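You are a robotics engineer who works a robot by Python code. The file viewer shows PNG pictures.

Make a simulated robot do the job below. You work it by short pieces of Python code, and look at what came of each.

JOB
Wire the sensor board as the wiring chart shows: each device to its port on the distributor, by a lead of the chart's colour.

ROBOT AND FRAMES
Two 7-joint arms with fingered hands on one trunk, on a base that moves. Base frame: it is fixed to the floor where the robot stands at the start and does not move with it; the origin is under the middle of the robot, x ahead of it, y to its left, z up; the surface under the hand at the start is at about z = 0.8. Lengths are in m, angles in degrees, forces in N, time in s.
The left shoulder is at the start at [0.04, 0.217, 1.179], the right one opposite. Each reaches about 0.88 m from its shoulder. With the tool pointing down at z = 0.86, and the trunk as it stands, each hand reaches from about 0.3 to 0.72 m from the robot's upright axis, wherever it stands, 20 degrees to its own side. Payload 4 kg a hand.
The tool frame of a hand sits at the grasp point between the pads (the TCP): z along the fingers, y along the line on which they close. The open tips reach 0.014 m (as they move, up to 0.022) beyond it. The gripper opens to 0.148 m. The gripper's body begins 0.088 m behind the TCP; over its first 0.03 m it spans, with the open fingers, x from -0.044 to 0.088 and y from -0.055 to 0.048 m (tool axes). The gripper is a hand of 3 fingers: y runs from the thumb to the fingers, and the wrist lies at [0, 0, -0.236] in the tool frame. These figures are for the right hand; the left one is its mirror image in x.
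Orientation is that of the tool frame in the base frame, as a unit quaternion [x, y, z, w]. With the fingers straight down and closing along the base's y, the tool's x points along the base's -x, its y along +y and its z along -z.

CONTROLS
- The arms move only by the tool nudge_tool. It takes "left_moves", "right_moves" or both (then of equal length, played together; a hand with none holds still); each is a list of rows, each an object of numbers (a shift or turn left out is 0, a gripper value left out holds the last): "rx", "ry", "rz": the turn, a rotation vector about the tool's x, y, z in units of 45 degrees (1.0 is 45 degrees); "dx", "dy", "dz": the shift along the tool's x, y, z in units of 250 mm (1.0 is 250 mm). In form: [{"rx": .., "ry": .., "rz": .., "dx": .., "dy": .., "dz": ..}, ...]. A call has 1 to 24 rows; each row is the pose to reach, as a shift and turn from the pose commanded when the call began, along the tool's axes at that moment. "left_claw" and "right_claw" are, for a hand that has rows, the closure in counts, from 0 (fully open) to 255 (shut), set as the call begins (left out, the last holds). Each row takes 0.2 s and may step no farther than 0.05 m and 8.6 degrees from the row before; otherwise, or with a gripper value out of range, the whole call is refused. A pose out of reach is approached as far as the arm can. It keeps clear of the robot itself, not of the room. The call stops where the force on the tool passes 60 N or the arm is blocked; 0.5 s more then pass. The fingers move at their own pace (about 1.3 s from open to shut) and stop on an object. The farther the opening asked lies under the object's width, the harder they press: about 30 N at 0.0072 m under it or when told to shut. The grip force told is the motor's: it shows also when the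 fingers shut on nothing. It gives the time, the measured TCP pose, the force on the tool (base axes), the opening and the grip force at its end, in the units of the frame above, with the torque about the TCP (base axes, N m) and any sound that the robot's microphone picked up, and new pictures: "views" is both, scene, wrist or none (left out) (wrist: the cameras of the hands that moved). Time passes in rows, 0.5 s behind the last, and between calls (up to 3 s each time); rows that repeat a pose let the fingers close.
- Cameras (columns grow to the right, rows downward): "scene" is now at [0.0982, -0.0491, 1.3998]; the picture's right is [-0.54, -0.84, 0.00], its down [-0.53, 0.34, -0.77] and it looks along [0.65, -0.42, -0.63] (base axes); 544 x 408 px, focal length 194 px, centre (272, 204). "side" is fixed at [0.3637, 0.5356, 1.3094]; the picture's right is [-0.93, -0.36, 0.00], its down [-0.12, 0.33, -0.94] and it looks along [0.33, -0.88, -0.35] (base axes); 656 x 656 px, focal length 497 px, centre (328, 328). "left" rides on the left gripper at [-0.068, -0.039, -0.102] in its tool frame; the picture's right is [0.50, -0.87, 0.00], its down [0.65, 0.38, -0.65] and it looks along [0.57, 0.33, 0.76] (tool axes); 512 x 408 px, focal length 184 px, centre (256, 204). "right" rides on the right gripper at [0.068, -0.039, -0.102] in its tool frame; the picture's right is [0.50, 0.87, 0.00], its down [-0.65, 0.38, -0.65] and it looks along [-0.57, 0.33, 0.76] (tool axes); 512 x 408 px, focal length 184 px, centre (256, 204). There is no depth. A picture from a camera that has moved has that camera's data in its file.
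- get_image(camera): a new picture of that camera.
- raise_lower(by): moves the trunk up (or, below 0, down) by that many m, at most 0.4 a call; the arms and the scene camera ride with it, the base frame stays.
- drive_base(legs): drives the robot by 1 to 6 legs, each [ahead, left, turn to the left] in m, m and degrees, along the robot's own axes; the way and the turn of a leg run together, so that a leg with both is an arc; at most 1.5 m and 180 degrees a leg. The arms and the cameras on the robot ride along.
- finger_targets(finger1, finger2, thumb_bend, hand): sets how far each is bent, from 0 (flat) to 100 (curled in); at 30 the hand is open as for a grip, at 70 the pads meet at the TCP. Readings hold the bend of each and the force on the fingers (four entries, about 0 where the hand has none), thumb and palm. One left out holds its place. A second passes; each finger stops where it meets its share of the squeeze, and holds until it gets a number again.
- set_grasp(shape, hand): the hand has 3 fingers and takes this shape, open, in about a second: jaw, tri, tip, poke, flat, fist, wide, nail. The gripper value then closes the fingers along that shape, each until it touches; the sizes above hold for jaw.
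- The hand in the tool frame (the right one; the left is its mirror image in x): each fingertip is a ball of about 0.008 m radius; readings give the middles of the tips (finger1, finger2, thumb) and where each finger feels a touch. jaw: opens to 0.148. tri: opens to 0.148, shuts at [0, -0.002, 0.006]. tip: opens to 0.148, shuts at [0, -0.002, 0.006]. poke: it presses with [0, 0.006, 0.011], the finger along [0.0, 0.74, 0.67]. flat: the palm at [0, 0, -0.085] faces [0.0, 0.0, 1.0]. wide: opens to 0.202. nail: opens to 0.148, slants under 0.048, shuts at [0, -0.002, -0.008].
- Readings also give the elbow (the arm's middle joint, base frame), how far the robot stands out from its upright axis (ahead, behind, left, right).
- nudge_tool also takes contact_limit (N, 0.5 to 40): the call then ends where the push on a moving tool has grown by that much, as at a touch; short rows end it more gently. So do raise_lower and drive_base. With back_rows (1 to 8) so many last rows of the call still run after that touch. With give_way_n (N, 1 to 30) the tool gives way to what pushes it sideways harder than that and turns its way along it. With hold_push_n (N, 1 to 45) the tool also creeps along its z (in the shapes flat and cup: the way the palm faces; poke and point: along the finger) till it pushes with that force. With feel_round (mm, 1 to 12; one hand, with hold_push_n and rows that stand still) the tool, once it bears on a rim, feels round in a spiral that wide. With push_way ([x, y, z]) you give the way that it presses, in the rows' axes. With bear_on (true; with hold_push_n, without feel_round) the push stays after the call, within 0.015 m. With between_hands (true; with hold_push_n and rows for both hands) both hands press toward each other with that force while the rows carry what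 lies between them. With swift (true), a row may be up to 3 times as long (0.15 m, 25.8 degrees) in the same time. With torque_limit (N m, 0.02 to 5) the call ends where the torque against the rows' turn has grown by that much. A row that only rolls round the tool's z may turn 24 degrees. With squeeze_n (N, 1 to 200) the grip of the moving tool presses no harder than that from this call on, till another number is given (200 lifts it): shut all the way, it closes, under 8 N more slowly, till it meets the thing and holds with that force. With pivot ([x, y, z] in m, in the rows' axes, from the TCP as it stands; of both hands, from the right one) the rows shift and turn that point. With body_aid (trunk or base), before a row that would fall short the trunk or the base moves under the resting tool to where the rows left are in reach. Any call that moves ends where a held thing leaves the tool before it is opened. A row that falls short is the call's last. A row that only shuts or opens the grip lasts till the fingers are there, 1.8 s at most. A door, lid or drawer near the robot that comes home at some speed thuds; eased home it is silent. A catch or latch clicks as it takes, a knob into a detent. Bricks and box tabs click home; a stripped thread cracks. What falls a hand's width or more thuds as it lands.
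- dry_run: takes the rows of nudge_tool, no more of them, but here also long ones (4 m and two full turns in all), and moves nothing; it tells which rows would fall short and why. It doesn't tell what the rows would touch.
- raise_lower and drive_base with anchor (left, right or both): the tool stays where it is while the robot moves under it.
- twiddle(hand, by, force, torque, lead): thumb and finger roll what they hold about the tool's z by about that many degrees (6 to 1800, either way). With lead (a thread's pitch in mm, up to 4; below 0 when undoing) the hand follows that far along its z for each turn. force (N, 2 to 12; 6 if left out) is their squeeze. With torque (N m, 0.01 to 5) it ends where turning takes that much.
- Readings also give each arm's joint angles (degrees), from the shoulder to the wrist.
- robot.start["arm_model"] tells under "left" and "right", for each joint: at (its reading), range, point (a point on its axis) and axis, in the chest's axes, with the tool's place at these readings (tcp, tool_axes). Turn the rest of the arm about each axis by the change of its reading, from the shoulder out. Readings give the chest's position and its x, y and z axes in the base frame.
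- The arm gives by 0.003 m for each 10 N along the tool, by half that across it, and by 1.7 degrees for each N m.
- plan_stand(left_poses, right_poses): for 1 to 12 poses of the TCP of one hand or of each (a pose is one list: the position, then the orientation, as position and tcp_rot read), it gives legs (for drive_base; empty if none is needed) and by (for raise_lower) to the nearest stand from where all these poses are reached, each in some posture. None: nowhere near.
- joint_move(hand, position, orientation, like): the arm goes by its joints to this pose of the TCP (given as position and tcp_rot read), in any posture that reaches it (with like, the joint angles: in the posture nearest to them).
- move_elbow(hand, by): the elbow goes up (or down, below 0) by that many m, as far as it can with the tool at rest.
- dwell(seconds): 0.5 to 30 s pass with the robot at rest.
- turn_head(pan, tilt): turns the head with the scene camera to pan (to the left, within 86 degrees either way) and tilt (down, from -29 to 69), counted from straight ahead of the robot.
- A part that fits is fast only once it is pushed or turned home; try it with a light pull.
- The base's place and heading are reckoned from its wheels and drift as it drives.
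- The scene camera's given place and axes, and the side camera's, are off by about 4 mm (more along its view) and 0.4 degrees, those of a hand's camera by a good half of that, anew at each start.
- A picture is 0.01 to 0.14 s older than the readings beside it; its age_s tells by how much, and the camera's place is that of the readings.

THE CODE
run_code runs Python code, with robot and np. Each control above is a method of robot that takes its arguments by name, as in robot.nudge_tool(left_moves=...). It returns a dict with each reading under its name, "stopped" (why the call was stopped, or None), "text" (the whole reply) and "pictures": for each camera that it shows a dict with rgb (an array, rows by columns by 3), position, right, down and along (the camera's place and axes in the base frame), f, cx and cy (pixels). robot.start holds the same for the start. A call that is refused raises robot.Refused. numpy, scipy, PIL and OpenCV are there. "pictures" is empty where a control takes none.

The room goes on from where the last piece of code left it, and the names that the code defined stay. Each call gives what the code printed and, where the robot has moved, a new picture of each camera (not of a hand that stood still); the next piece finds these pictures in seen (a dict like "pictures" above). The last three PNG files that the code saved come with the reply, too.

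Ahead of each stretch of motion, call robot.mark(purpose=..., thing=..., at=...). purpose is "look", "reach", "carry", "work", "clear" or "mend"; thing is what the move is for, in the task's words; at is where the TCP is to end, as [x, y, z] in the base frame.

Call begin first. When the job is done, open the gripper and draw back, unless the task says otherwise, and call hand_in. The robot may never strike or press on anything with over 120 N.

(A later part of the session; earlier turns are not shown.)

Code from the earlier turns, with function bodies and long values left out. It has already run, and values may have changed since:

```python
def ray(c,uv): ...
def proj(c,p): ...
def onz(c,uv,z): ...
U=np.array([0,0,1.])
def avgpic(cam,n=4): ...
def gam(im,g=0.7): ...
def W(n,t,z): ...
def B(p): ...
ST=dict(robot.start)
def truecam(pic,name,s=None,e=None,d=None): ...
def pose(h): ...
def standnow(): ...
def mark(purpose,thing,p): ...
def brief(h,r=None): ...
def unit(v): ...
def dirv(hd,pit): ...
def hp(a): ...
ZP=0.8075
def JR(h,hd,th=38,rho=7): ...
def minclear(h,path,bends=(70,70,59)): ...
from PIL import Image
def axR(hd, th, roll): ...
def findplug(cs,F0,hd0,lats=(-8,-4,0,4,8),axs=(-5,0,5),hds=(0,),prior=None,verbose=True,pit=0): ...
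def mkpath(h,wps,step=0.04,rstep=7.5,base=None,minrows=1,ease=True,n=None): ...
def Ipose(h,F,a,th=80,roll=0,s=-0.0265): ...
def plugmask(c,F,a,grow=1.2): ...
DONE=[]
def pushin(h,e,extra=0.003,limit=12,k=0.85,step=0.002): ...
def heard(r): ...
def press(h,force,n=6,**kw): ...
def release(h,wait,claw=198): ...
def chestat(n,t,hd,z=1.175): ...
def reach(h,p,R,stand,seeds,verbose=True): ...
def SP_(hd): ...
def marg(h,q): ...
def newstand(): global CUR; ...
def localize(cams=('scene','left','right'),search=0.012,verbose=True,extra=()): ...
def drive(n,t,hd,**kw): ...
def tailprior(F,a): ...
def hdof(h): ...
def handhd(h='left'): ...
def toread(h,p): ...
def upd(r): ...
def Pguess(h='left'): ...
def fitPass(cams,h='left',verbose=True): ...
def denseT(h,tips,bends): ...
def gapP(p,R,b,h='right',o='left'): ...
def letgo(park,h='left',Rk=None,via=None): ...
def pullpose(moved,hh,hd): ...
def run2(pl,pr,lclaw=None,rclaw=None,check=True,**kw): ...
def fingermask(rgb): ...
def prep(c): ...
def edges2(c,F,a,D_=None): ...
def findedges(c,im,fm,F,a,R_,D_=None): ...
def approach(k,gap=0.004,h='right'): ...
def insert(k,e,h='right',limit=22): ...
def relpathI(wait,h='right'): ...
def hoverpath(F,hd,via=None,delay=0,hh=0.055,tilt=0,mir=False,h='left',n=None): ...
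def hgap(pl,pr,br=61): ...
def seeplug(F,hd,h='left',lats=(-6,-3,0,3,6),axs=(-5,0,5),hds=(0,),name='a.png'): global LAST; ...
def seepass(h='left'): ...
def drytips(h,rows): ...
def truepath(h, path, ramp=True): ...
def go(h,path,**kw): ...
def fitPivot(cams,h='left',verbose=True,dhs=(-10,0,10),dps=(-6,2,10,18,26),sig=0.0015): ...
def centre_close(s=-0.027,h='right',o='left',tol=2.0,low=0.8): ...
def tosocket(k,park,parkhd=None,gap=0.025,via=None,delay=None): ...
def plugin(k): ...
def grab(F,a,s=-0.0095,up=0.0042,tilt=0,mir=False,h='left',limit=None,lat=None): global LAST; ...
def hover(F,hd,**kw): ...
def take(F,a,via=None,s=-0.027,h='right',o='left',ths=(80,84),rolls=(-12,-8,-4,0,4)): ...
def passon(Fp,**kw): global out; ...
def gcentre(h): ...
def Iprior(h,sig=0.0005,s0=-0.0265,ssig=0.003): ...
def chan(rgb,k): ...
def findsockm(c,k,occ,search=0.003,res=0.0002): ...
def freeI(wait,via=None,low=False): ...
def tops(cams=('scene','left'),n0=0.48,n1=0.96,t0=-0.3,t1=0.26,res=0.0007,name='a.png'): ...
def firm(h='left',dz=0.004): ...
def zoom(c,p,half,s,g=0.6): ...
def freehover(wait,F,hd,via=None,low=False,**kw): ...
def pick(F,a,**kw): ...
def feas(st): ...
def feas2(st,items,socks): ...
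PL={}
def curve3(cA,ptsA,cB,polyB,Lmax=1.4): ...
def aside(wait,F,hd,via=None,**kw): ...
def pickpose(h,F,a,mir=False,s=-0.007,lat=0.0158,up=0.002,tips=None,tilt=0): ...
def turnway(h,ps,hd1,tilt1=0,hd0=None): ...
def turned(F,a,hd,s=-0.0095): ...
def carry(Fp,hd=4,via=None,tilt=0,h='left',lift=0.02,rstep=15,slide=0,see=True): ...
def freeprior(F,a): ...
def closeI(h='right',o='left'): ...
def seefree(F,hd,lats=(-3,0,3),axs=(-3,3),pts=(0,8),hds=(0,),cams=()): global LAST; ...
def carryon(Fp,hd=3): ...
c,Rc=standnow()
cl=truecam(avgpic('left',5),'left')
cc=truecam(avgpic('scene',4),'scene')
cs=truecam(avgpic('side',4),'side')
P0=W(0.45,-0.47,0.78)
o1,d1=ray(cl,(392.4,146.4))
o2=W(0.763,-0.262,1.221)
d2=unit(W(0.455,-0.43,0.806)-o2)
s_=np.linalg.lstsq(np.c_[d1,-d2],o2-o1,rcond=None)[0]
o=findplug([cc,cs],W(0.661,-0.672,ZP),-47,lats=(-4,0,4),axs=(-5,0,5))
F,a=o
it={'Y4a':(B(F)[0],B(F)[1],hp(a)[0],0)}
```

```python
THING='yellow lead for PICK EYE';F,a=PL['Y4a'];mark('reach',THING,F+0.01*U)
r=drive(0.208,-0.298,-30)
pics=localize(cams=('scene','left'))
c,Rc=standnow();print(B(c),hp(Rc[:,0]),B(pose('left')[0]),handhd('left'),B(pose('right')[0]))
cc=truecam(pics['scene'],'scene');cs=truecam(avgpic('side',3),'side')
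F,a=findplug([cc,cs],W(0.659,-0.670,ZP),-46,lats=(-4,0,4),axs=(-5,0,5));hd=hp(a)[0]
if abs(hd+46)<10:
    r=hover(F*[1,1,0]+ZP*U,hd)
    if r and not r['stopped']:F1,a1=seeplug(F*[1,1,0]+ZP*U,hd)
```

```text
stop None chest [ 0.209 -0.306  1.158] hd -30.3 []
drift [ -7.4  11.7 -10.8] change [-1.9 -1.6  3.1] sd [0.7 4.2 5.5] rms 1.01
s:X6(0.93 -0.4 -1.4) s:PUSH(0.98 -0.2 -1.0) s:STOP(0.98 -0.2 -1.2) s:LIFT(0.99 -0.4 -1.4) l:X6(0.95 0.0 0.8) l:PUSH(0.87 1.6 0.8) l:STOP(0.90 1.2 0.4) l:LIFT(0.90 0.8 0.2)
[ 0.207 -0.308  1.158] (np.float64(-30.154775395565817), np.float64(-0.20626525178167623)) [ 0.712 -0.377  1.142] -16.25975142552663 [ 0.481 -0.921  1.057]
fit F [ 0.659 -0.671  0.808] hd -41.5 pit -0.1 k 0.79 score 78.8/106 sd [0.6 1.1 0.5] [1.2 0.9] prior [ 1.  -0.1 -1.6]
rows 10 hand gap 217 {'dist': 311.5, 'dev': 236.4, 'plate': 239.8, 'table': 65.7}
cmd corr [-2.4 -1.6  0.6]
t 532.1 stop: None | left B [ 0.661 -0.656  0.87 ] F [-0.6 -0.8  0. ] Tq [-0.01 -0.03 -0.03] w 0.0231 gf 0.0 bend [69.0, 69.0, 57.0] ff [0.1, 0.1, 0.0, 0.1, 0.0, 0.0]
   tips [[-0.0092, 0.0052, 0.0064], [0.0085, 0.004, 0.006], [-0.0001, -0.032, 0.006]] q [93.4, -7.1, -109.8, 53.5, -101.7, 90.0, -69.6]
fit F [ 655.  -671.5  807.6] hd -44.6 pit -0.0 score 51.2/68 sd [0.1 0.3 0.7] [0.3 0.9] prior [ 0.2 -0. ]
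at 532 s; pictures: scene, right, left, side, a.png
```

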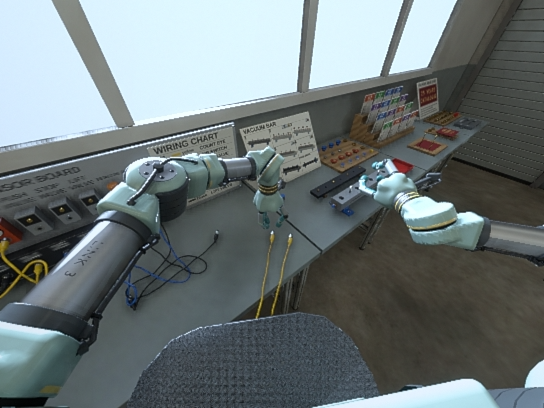

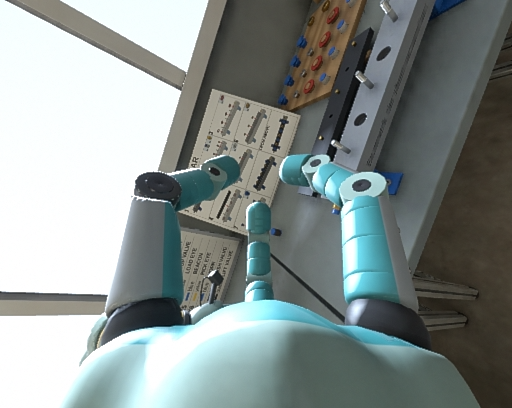

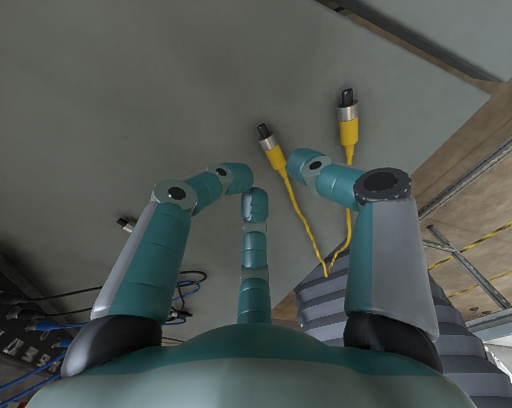

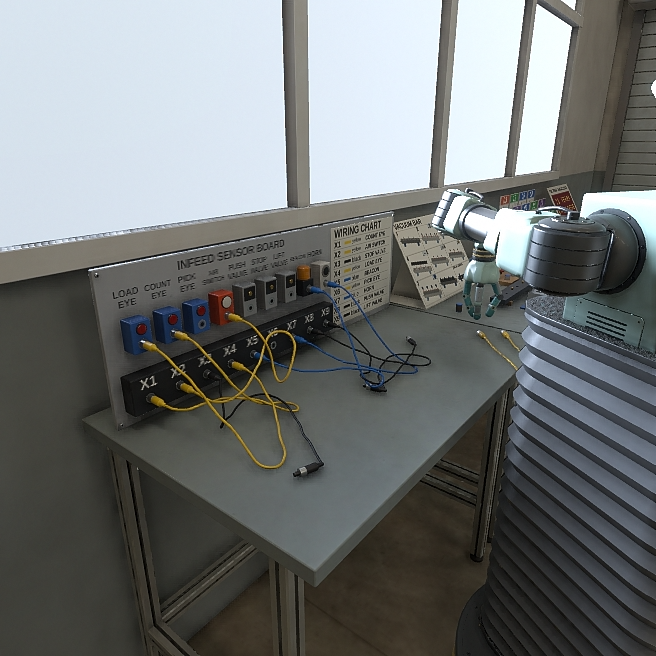

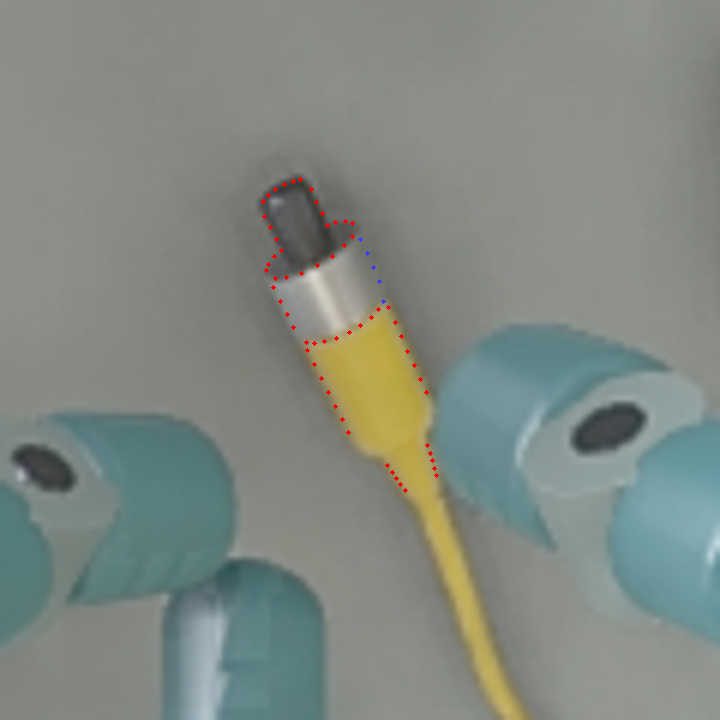

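```python
ok=pick(F1,a1,up=0.0042)
tc=ST.get('left_touch');print(B(pose('left')[0]))
if ok and max(x[2] for x in tc)<0.0105:
    out=carry(W(0.677,-0.2525,0.965),hd=50,lift=0.02,rstep=11,via=[W(0.655,-0.60,0.935),W(0.662,-0.48,1.0),W(0.668,-0.36,0.995)])
```

```text
cmd corr [ 0.9 -1.7 -0.1]
t 533.6 stop: None | left B [ 0.658 -0.657  0.82 ] F [ 0.1 -0.8 -0.1] Tq [ 0.02 -0.02  0.  ] w 0.0231 gf 0.0 bend [69.0, 69.0, 57.0] ff [0.0, 0.0, 0.1, 0.1, 0.1, 0.1]
   tips [[-0.0092, 0.0052, 0.0064], [0.0085, 0.004, 0.006], [-0.0001, -0.032, 0.006]] q [87.8, -8.9, -111.4, 49.3, -102.7, 86.3, -72.7]
t 535.0 stop: None | left B [ 0.658 -0.657  0.82 ] F [-0.7 -0.   1. ] Tq [ 0.02  0.02 -0.01] w 0.0125 gf 6.3 bend [68.0, 68.0, 66.0] ff [3.5, 2.7, 0.0, 0.1, 6.2, 0.1]
   tips [[-0.0077, 0.0073, 0.0076], [0.009, 0.0069, 0.006], [0.0003, -0.0187, 0.007]] q [87.8, -8.9, -111.4, 49.3, -102.7, 86.3, -72.7]
[[-0.0083, 0.001, 0.0083], [0.0081, 0.0008, 0.0083], [0.0002, -0.0144, 0.0103]]
pick True
[ 0.658 -0.657  0.82 ]
rows 17 hand gap 205 {'dist': 260.2, 'dev': 196.2, 'plate': 223.5, 'table': 15.9}
cmd corr [-0.8 -1.9  3.6]
t 539.9 stop: None | left B [ 0.668 -0.254  0.974] F [ 0.6 -0.   0.1] Tq [-0.04 -0.02 -0.03] w 0.0113 gf 8.6 bend [69.0, 68.0, 66.0] ff [4.8, 3.6, 0.0, 0.0, 8.3, 0.0]
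   tips [[-0.0085, 0.0072, 0.0062], [0.0087, 0.005, 0.0066], [0.0003, -0.0187, 0.007]] q [111.6, 60.0, -106.2, 128.8, -112.5, 103.1, 24.7]
[[-0.0076, 0.0009, 0.008], [0.0087, 0.0014, 0.0082], [0.0002, -0.0137, 0.0093]] []
fit F [ 678.1 -252.5  966.3] hd 51.0 pit 3.7 score 29.9/68 sd [0.6 0.1 1. ] [0.4 1.2] prior [ 0.2 -0.3  0.5 -0.8]
[[-0.7, 13.5, 2.3], [-17.9, 11.6, 2.9], [-10.0, -12.2, 2.1]]
at 541 s; pictures: scene, left, side, b.png, c.png
```

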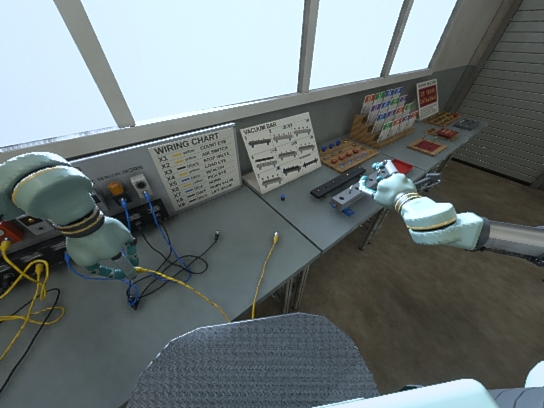

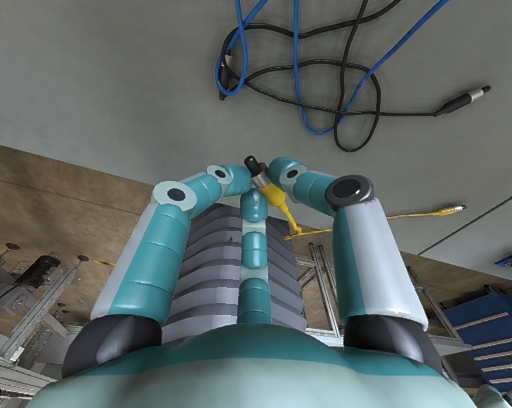

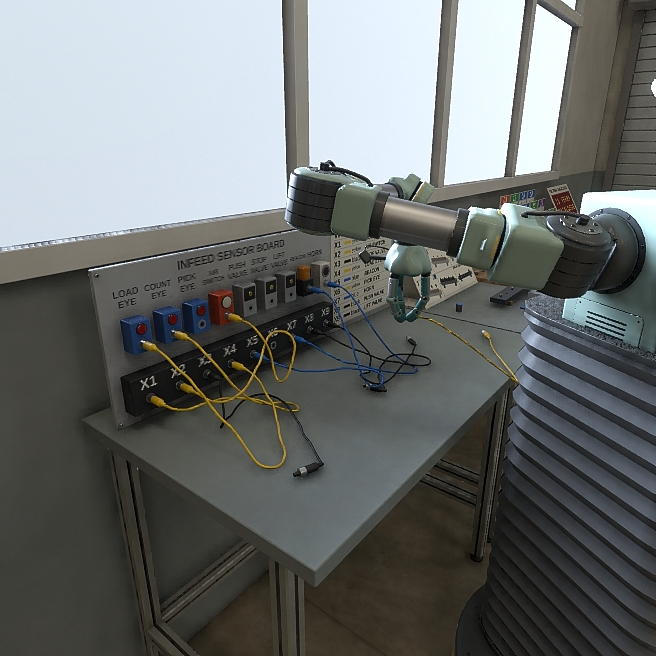

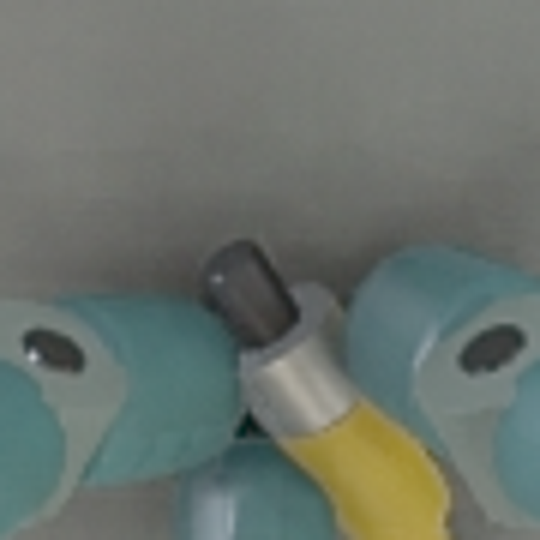

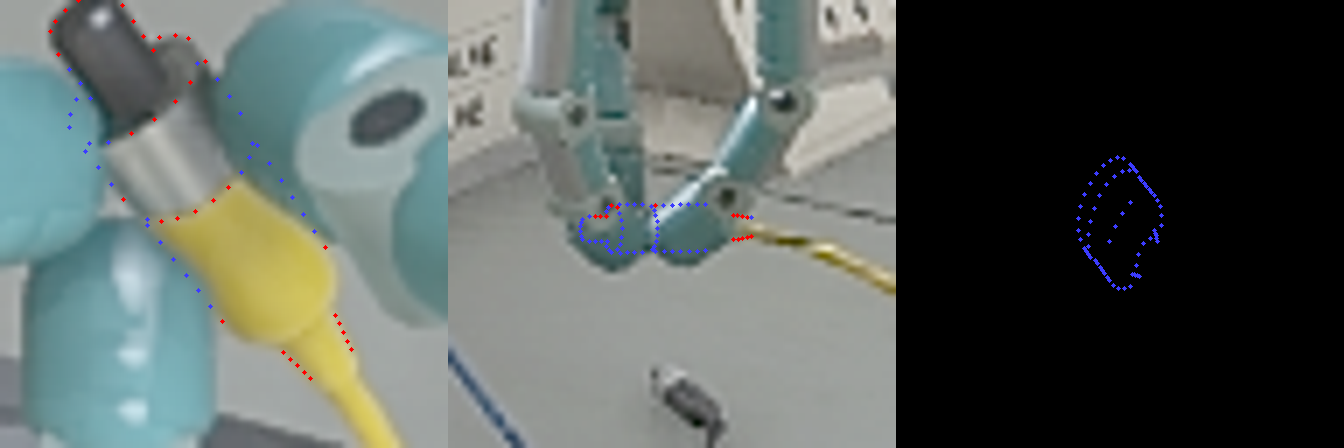

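```python
mark('carry','yellow lead to PICK EYE',W(0.585,0.16,0.974))
r=drive(0.212,-0.112,0)
brief('left')
pics=localize(cams=('scene','right'))
c,Rc=standnow();print(B(c),hp(Rc[:,0]),B(pose('left')[0]),handhd('left'),B(pose('right')[0]))
tops(('scene',),0.46,0.96,-0.70,0.26,res=0.0009,name='t1.png')
```

```text
stop None chest [ 0.214 -0.112  1.16 ] hd 0.9 []
t 543.1 stop: None | left B [0.583 0.171 0.975] F [ 0.4 -0.3  0.2] Tq [-0.03  0.   -0.02] w 0.0113 gf 8.7 bend [69.0, 68.0, 66.0] ff [4.8, 3.5, 0.1, 0.0, 8.2, 0.0]
   tips [[-0.0085, 0.0072, 0.0062], [0.0087, 0.005, 0.0066], [0.0003, -0.0187, 0.007]] q [111.6, 60.0, -106.2, 128.7, -112.5, 103.1, 24.6]
drift [ -4.1   7.9 -17.2] change [ 1.4 -3.1 -6.4] sd [1.7 4.5 6.4] rms 0.59
s:X6(0.79 0.6 0.6) s:PICK(0.96 0.4 0.2) s:PUSH(0.99 0.2 -0.4) s:STOP(0.95 -0.2 -0.6) s:LIFT(0.98 0.2 -0.8) r:PUSH(0.92 -0.2 -1.4) r:STOP(0.96 -0.6 -1.6) r:LIFT(0.96 -1.4 -1.2)
[ 0.216 -0.115  1.16 ] (np.float64(0.5803835852463515), np.float64(-0.17188759637129902)) [0.587 0.166 0.975] 80.6301470206861 [ 0.767 -0.502  1.061]
at 543 s; pictures: scene, right, left, side, t1.png
```

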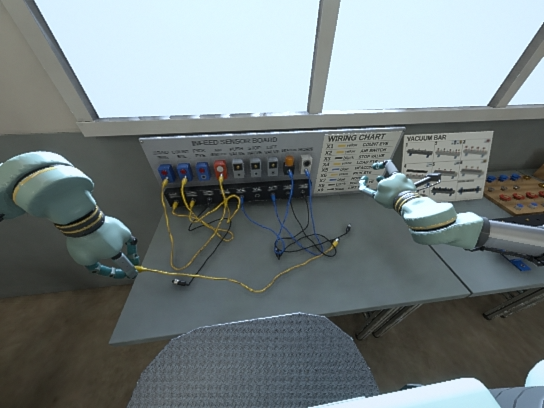

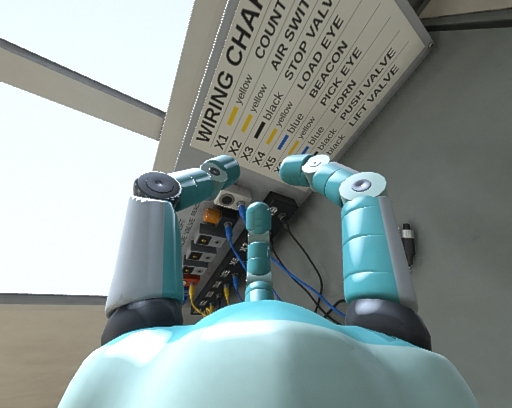

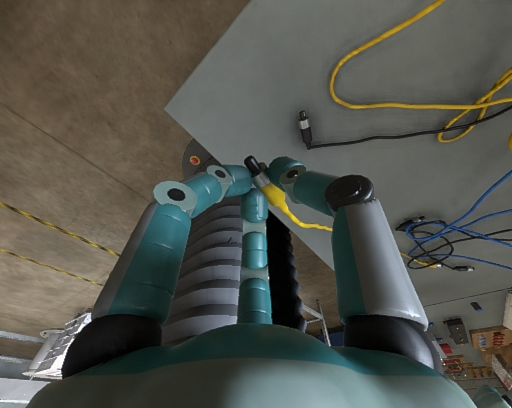

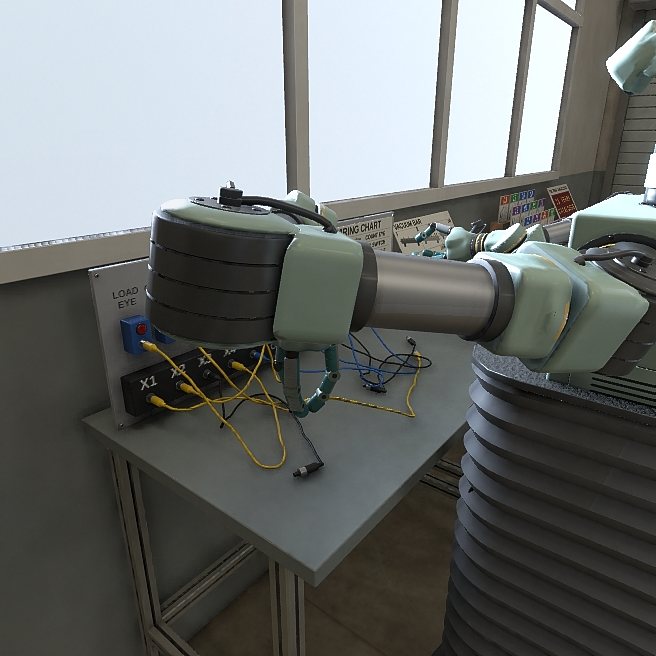

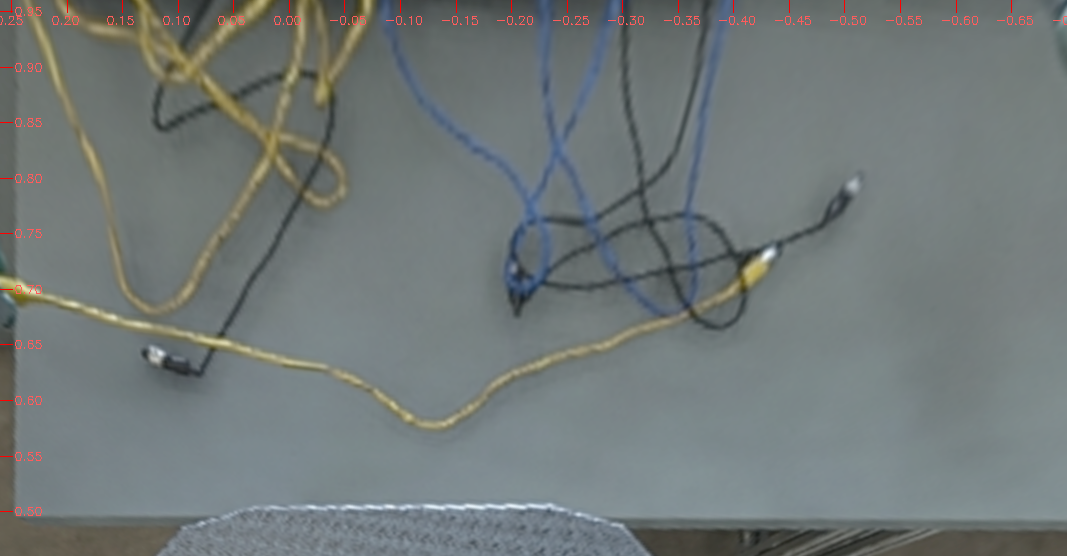

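```python
def take(F,a,via=None,s=-0.027,h='right',o='left',ths=(80,84),rolls=(-12,-8,-4,0,4),back=0.05,close=True):
    hd,pit=hp(a);a=dirv(hd,pit+1.5);F=F+0.0085*np.radians(1.5)*U
    best=max(((min(gapP(*Ipose(h,F,a,th,ro,s),67.5)[0],gapP(*Ipose(h,F,a,th,ro,s),61)[0]-2,1.5)-0.03*abs(ro)-0.03*(th-80),th,ro) for th in ths for ro in rolls))
    pI,RI=Ipose(h,F,a,best[1],best[2],s);pI=pI-0.0008*U;p0,R0=pose(h)
    pre=pI-back*a+0.014*U;wps=list(via or [])
    wps+=[(pre,RI,0.04),(pI-0.022*a+0.003*U,RI,0.025),(pI,RI,0.012)]
    path=mkpath(h,wps,step=0.047)
    g=min(gapP(p,R,61)[0] for p,R in path);print('th,roll',best[1:],'rows',len(path),'gap',g,gapP(pI,RI,67.5))
    if g<0.5:print('too near');return False
    mark('reach',THING,pI);r=go(h,path,claw=198,squeeze_n=25)
    if r is None or r['stopped']:return False
    return centre_close(s,h,o) if close else True
def carryon(Fp,hd=3,via=()):
    p0,R0=pose('left');Rp=JR('left',hd,0,0);pp=Fp-Rp@np.array([-0.008,-0.006,0.0095])
    path=mkpath('left',turnway('left',list(via)+[pp],hd),step=0.03,rstep=7.5);g=hgap(path,[pose('right')]);mc=minclear('left',path);print(len(path),g,mc)
    if g<15 or min(mc.values())<8:return None
    mark('carry',THING,pp);r=go('left',path)
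    if r is None or r['stopped']:return None
    print(ST.get('left_touch'));return seepass()
out=carryon(W(0.805,0.045,0.995),hd=5,via=[W(0.68,0.10,1.005)])
ok=False
if out and abs(hp(out[1])[1])<18:
    ok=take(*out,via=[(W(0.785,-0.27,1.06),axR(8,80,0)),(W(0.745,-0.09,1.04),axR(10,80,0)),(W(0.72,-0.01,1.02),axR(7,81,0))])
print(ok)
```

```text
12 428 {'dist': 167.3, 'dev': 100.7, 'plate': 103.0, 'table': 174.4}
cmd corr [-0.4  1.7  1.6]
t 546.8 stop: None | left B [0.797 0.05  1.005] F [ 0.6  0.5 -0.1] Tq [ 0.02 -0.03 -0.01] w 0.0112 gf 8.3 bend [69.0, 68.0, 66.0] ff [4.8, 3.5, 0.1, 0.0, 8.1, 0.0]
   tips [[-0.0085, 0.0072, 0.0062], [0.0087, 0.005, 0.0066], [0.0003, -0.0187, 0.007]] q [109.4, 24.4, -109.9, 75.3, -101.4, 100.4, -69.7]
[[-0.0087, 0.0005, 0.0082], [0.0088, 0.0006, 0.0084], [0.0005, -0.0136, 0.0091]]
fit F [808.1  44.7 997.3] hd 6.1 pit 6.6 score 30.5/68 sd [0.5 0.4 1.1] [0.4 1.2] prior [-0.2 -0.5  1.1 -0.8]
[[-0.8, 13.3, 2.7], [-17.9, 11.3, 4.2], [-10.0, -12.5, 2.9]]
th,roll (80, 0) rows 16 gap 2.8 (np.float64(-1.4), 42, 42)
cmd corr [-0.1 -0.9  2. ]
t 551.1 stop: None | right B [0.775 0.041 0.994] F [-0.4  0.3 -0.2] Tq [ 0.03 -0.01  0.03] w 0.0334 gf 0.1 bend [61.0, 61.0, 61.0] ff [0.0, 0.1, 0.1, 0.1, 0.1, 0.0]
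   tips [[0.0212, 0.0124, 0.0065], [-0.0216, 0.0125, 0.0058], [0.0003, -0.0242, 0.0051]] q [75.4, -7.7, -105.2, 97.7, 34.1, -129.0, -32.5]
fit F [805.4  45.4 997.2] hd 6.7 pit 4.7 score 30.0/72 sd [1.2 0.5 0.4] [0.9 0.6] prior [ 0.1  0.4 -0.4 -0.1]
[[-24.7, -21.2, -13.3], [-24.9, 21.6, -13.5], [-21.8, -0.2, 23.1]] mean [-23.8   0.1  -0.4]
t 551.8 stop: None | right B [0.773 0.04  0.992] F [-0.   0.7  0.1] Tq [-0.02 -0.05 -0.02] w 0.0334 gf 0.0 bend [61.0, 61.0, 61.0] ff [0.0, 0.1, 0.0, 0.1, 0.1, 0.0]
   tips [[0.0212, 0.0124, 0.0065], [-0.0216, 0.0125, 0.0058], [0.0003, -0.0242, 0.0051]] q [74.9, -7.6, -104.8, 98.3, 34.1, -129.9, -32.5]
fit F [806.5  45.1 996.9] hd 6.5 pit 4.0 score 33.3/72 sd [1.2 0.5 0.4] [0.9 0.6] prior [ 0.1  0.6 -0.2 -0.6]
[[-28.5, -21.6, -12.8], [-28.9, 21.2, -13.0], [-26.0, -0.6, 23.7]] mean [-27.8  -0.3   0.1]
t 553.5 stop: None | right B [0.773 0.04  0.993] F [ 0.1 -0.2  0.1] Tq [-0.   -0.06 -0.02] w 0.0105 gf 17.7 bend [69.0, 66.0, 68.0] ff [13.8, 16.2, 0.0, 0.1, 17.5, 0.0]
   tips [[0.0104, 0.0058, 0.0046], [-0.013, 0.0081, 0.0053], [0.0003, -0.0115, 0.0062]] q [74.9, -7.6, -104.8, 98.3, 34.1, -130.0, -32.5]
[[0.0051, 0.0041, 0.0052], [-0.0093, 0.0048, 0.0041], [-0.0007, -0.0059, 0.0062]]
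t 553.5 stop: None | left B [0.796 0.052 1.004] F [ 0.3  0.4 -2.5] Tq [0.03 0.04 0.  ] w 0.0112 gf 7.5 bend [69.0, 68.0, 66.0] ff [4.5, 3.6, 0.0, 0.1, 7.7, 0.0]
   tips [[-0.0085, 0.0072, 0.0062], [0.0087, 0.005, 0.0066], [0.0003, -0.0187, 0.007]] q [109.3, 24.5, -109.9, 75.7, -101.5, 100.3, -69.3]
tip radii [11.9 15.3 11.5]
False
at 553 s; pictures: scene, right, left, side, c.png, a.png
```

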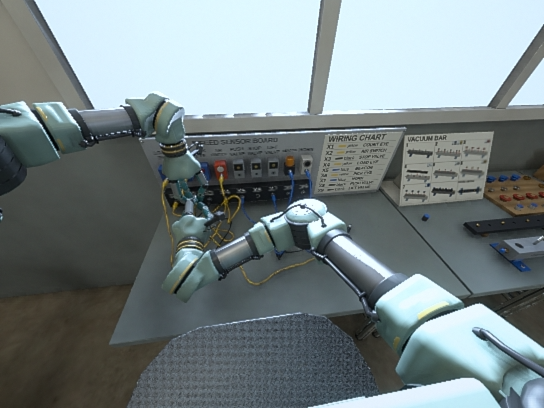

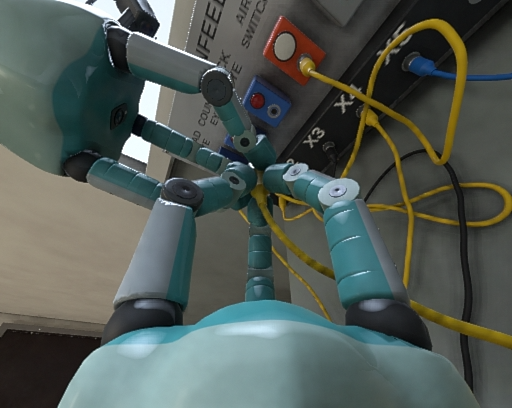

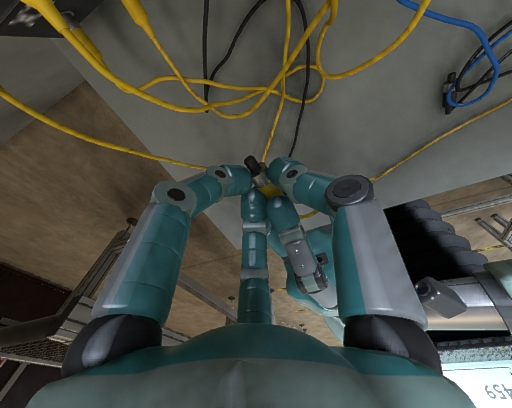

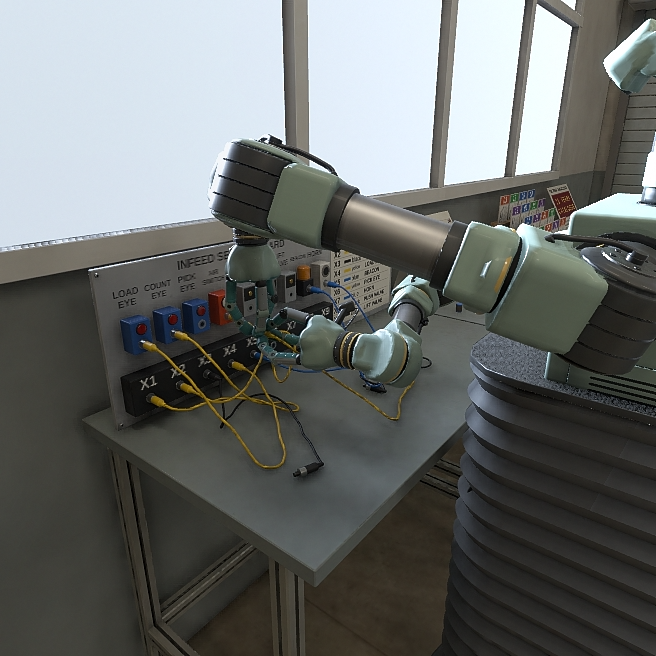

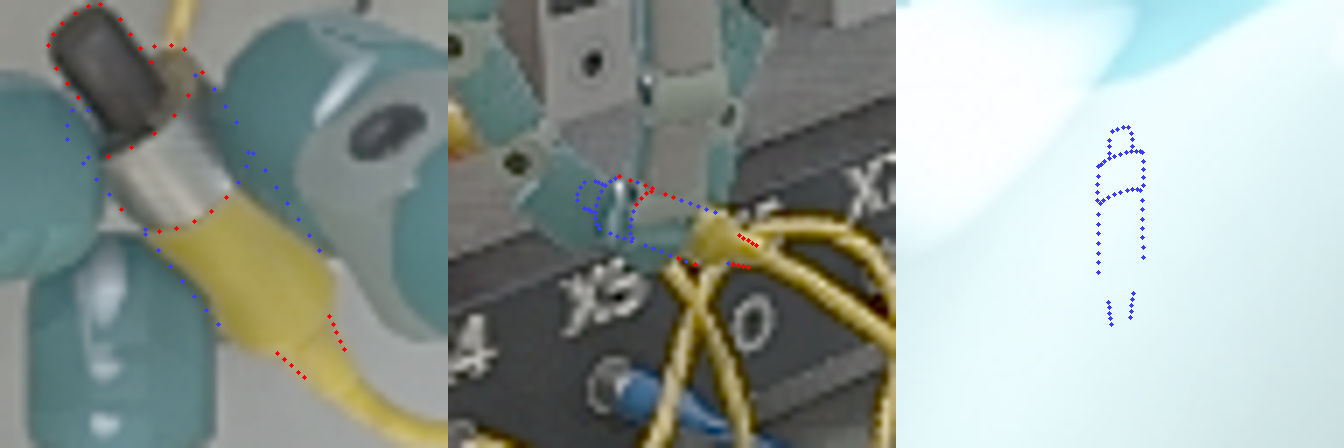

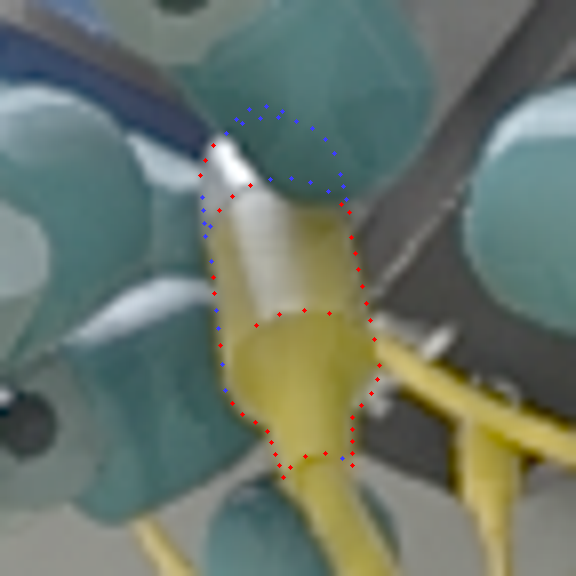

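```python
e=tosocket('PICK',W(0.72,0.15,1.16),parkhd=0);print(e)
```

```text
t 556.9 stop: stopped in row 3 (left hand): the held thing left the tool; the commanded pose is now the measured one | left B [0.798 0.054 1.008] F [-0.   0.4  0.5] Tq [-0.02  0.   -0.07] w 0.0244 gf 0.0 bend [69.0, 69.0, 57.0] ff [0.0, 0.1, 0.0, 0.0, 0.1, 0.0]
   tips [[-0.0093, 0.0052, 0.0057], [0.0082, 0.0047, 0.0059], [-0.0002, -0.0331, 0.0062]] q [109.7, 24.5, -110.1, 75.0, -101.3, 100.7, -70.7]
fit F [806.7  45.2 994.5] hd 4.0 pit 2.8 score 24.4/72 sd [0.7 0.3 0.3] [0.5 0.5] prior [-1.2 -1.2 -0.5]
  in tool: F [-0.5 -1.2 33.6] a [ 0.037 -0.082  0.996] tip [-0.1 -2.  43.1]
cmd corr [ 0.2 -1.6 -0.5]
delay 3 gap 27 {'dist': 76.5, 'dev': 47.9, 'plate': 87.9, 'table': 135.4}
t 559.1 stop: None | left B [0.718 0.151 1.161] F [-0.4 -0.4 -0.8] Tq [-0.02  0.02  0.02] w 0.0234 gf 0.1 bend [69.0, 69.0, 57.0] ff [0.1, 0.1, 0.0, 0.0, 0.0, 0.0]
   tips [[-0.0093, 0.0052, 0.0057], [0.0082, 0.0047, 0.0059], [0.0002, -0.0322, 0.0066]] q [131.6, 37.9, -114.9, 84.1, -98.7, 118.0, -89.5]
t 559.1 stop: None | right B [0.892 0.039 0.972] F [-0.1 -0.  -0.2] Tq [-0.01 -0.03  0.  ] w 0.0094 gf 17.3 bend [69.0, 66.0, 68.0] ff [14.4, 19.3, 0.0, 0.0, 16.2, 0.1]
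   tips [[0.0107, 0.0058, 0.0048], [-0.0128, 0.0074, 0.0059], [-0.0003, -0.0093, 0.0059]] q [81.4, -12.2, -112.3, 70.5, 29.9, -98.4, -38.4]
fit F [926.4  41.5 969.6] hd 0.6 pit -0.8 score 28.6/72 sd [0.7 0.2 0.3] [0.5 0.5] prior [ 0.6  1.  -0.7]
  in tool: F [-0.7  0.  34.3] a [ 0.026 -0.064  0.998] tip [-0.4 -0.6 43.9]
anchor PICK(0.92 -0.4 0.4) shift [-0.2  0.3 -0.3]
tip-socket [-23.2  -0.6  -1.2] hd,pit [ 0.6 -0.8]
[-23.162  -0.563  -1.154]
at 559 s; pictures: scene, right, left, side, c.png, b.png
```

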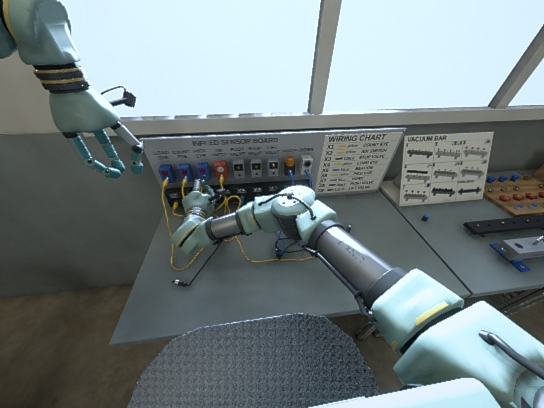

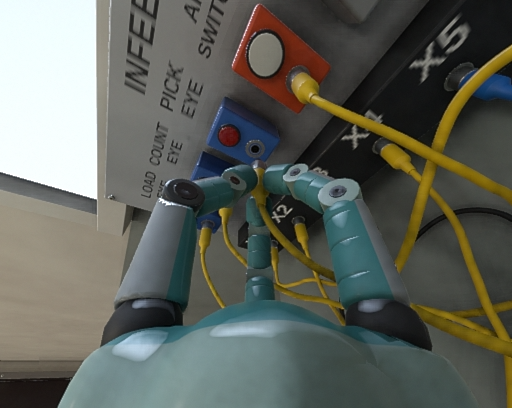

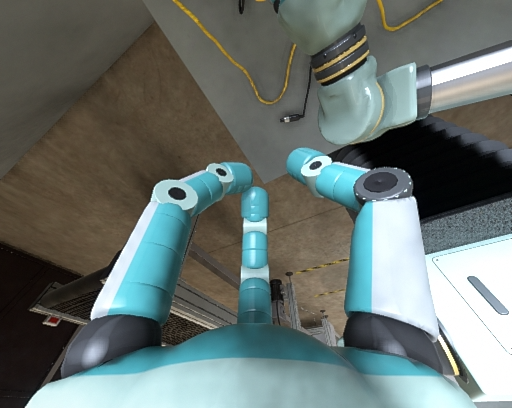

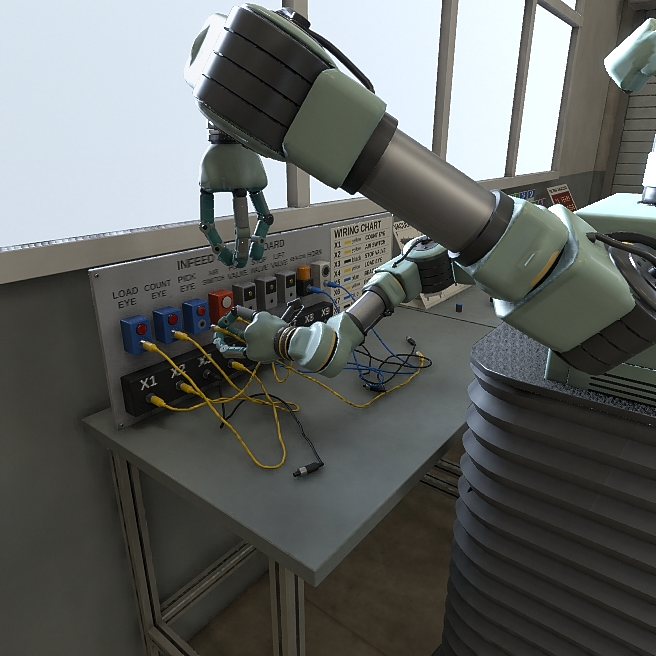

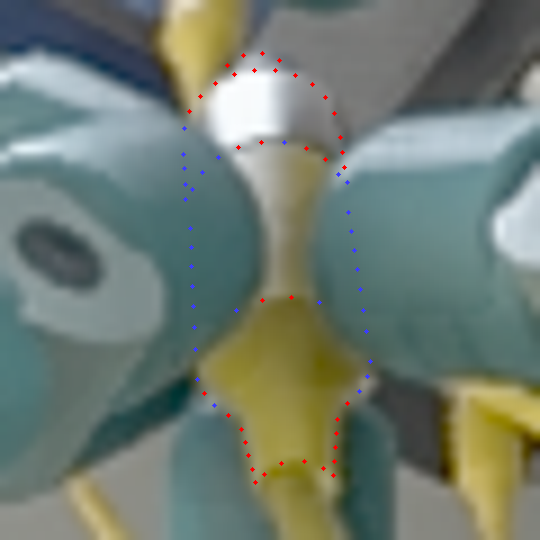

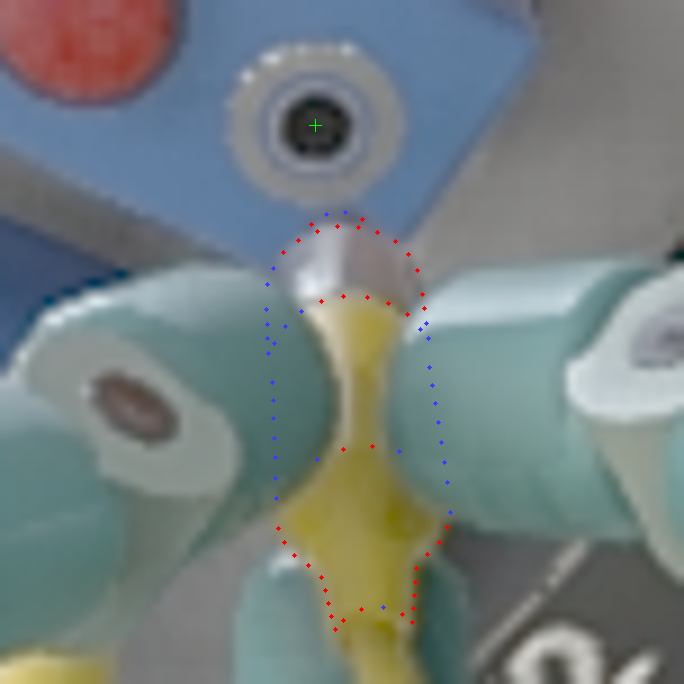

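```python
ok=plugin('PICK');print(ok,DONE)
```

```text
t 560.6 stop: None | right B [0.91  0.042 0.973] F [-0.3  0.9  0.1] Tq [-0.01  0.02 -0.01] w 0.0096 gf 17.8 bend [69.0, 66.0, 68.0] ff [14.4, 19.8, 0.1, 0.1, 16.6, 0.1]
   tips [[0.0107, 0.0058, 0.0048], [-0.0128, 0.0074, 0.0059], [-0.0003, -0.0093, 0.0059]] q [81.4, -13.7, -113.3, 64.6, 28.3, -93.5, -39.3]
anchor PICK(0.91 1.4 0.6) shift [ 0.3 -1.2 -0.7]
tip-socket [-5.  -0.1  0.1] hd,pit [ 0.1 -0.2]
t 563.0 stop: None | right B [0.926 0.043 0.973] F [-16.3  -4.    0.5] Tq [ 0.    0.03 -0.02] w 0.0107 gf 25.1 bend [69.0, 67.0, 68.0] ff [23.9, 27.6, 0.1, 0.0, 25.5, 0.1]
   tips [[0.0095, 0.0069, 0.0038], [-0.0117, 0.0084, 0.0047], [0.0005, -0.0091, 0.0044]] q [81.4, -15.5, -114.7, 57.9, 26.7, -86.7, -41.4]
['heard: snap']
anchor PICK(0.93 0.6 1.2) shift [-0.1 -0.6 -1.1]
tip-socket [11.   1.5  0.1] hd,pit [ 0.2 -0.2]
True ['X1', 'X3', 'X4', 'COUNT', 'X2', 'AIR', 'LOAD', 'X5', 'X7', 'X9', 'HORN', 'X8', 'BEACON', 'PICK']
at 563 s; pictures: scene, right, side, a.png, b.png
```

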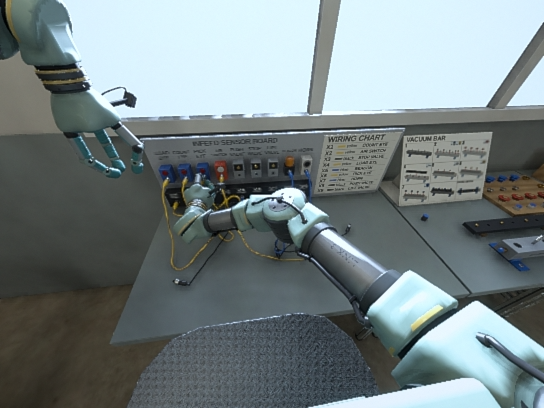

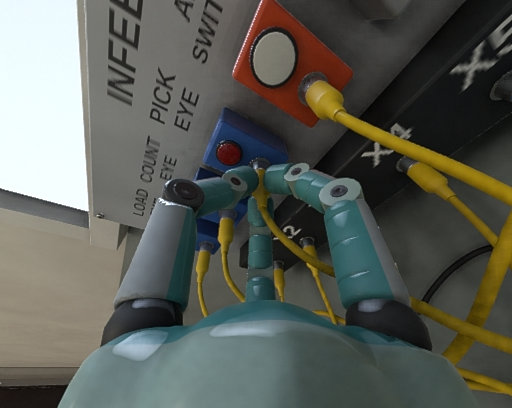

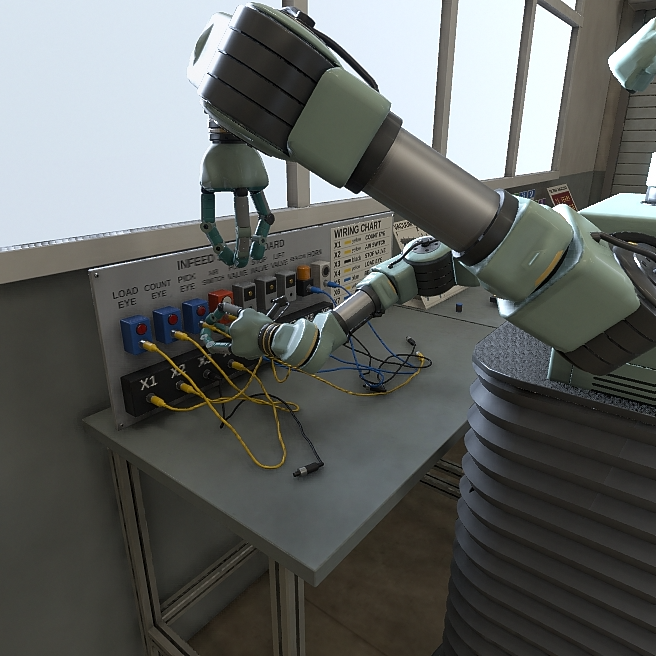

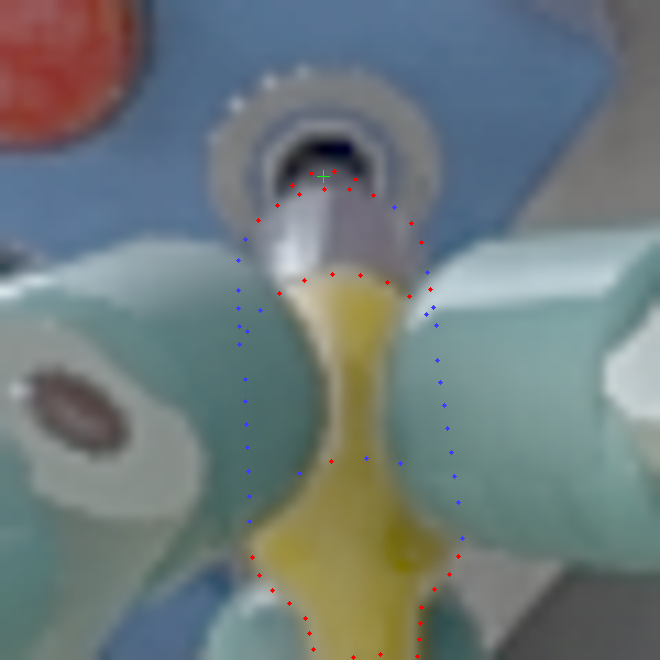

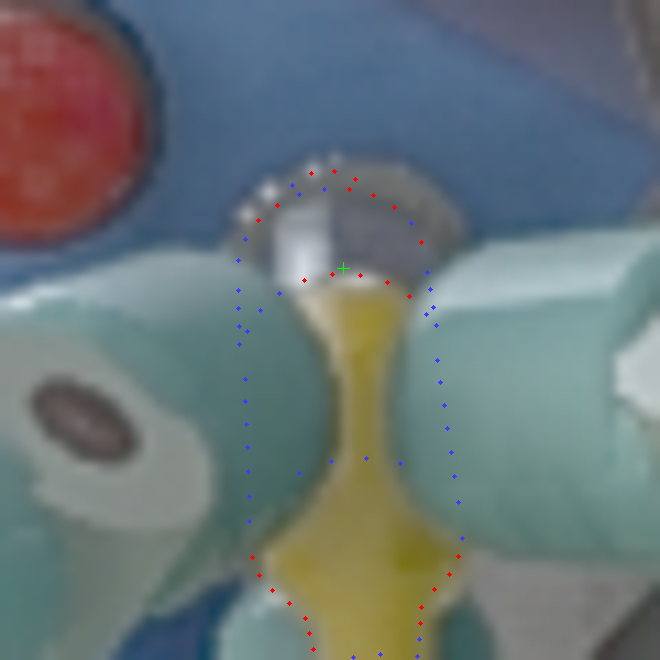

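```python
r=freeI((W(0.78,-0.50,1.06),axR(0,80,0)),via=[(W(0.80,-0.03,1.04),axR(4,80,0)),(W(0.79,-0.25,1.06),axR(4,80,0))])
tops(('scene',),0.50,0.96,-0.60,0.20,res=0.0007,name='t1.png')
cs=truecam(avgpic('side',4),'side');cc=truecam(avgpic('scene',4),'scene')
Image.fromarray(np.hstack([zoom(cs,W(0.72,-0.32,0.81),55,7,0.5),zoom(cc,W(0.72,-0.32,0.81),55,7,0.5)])).save('a.png')
```

```text
cmd corr [-5.4  0.8  0.2]
t 568.1 stop: None | right B [ 0.78  -0.5    1.061] F [-0.3 -0.9  0.3] Tq [0.01 0.   0.  ] w 0.0346 gf 0.1 bend [61.0, 61.0, 60.0] ff [0.1, 0.0, 0.0, 0.0, 0.0, 0.0]
   tips [[0.021, 0.0125, 0.0058], [-0.0215, 0.0137, 0.0063], [-0.0001, -0.0256, 0.0057]] q [97.0, 80.6, -111.5, 129.3, 9.8, -57.2, -67.4]
hand gap 107 []
at 568 s; pictures: scene, right, side, t1.png, a.png
```

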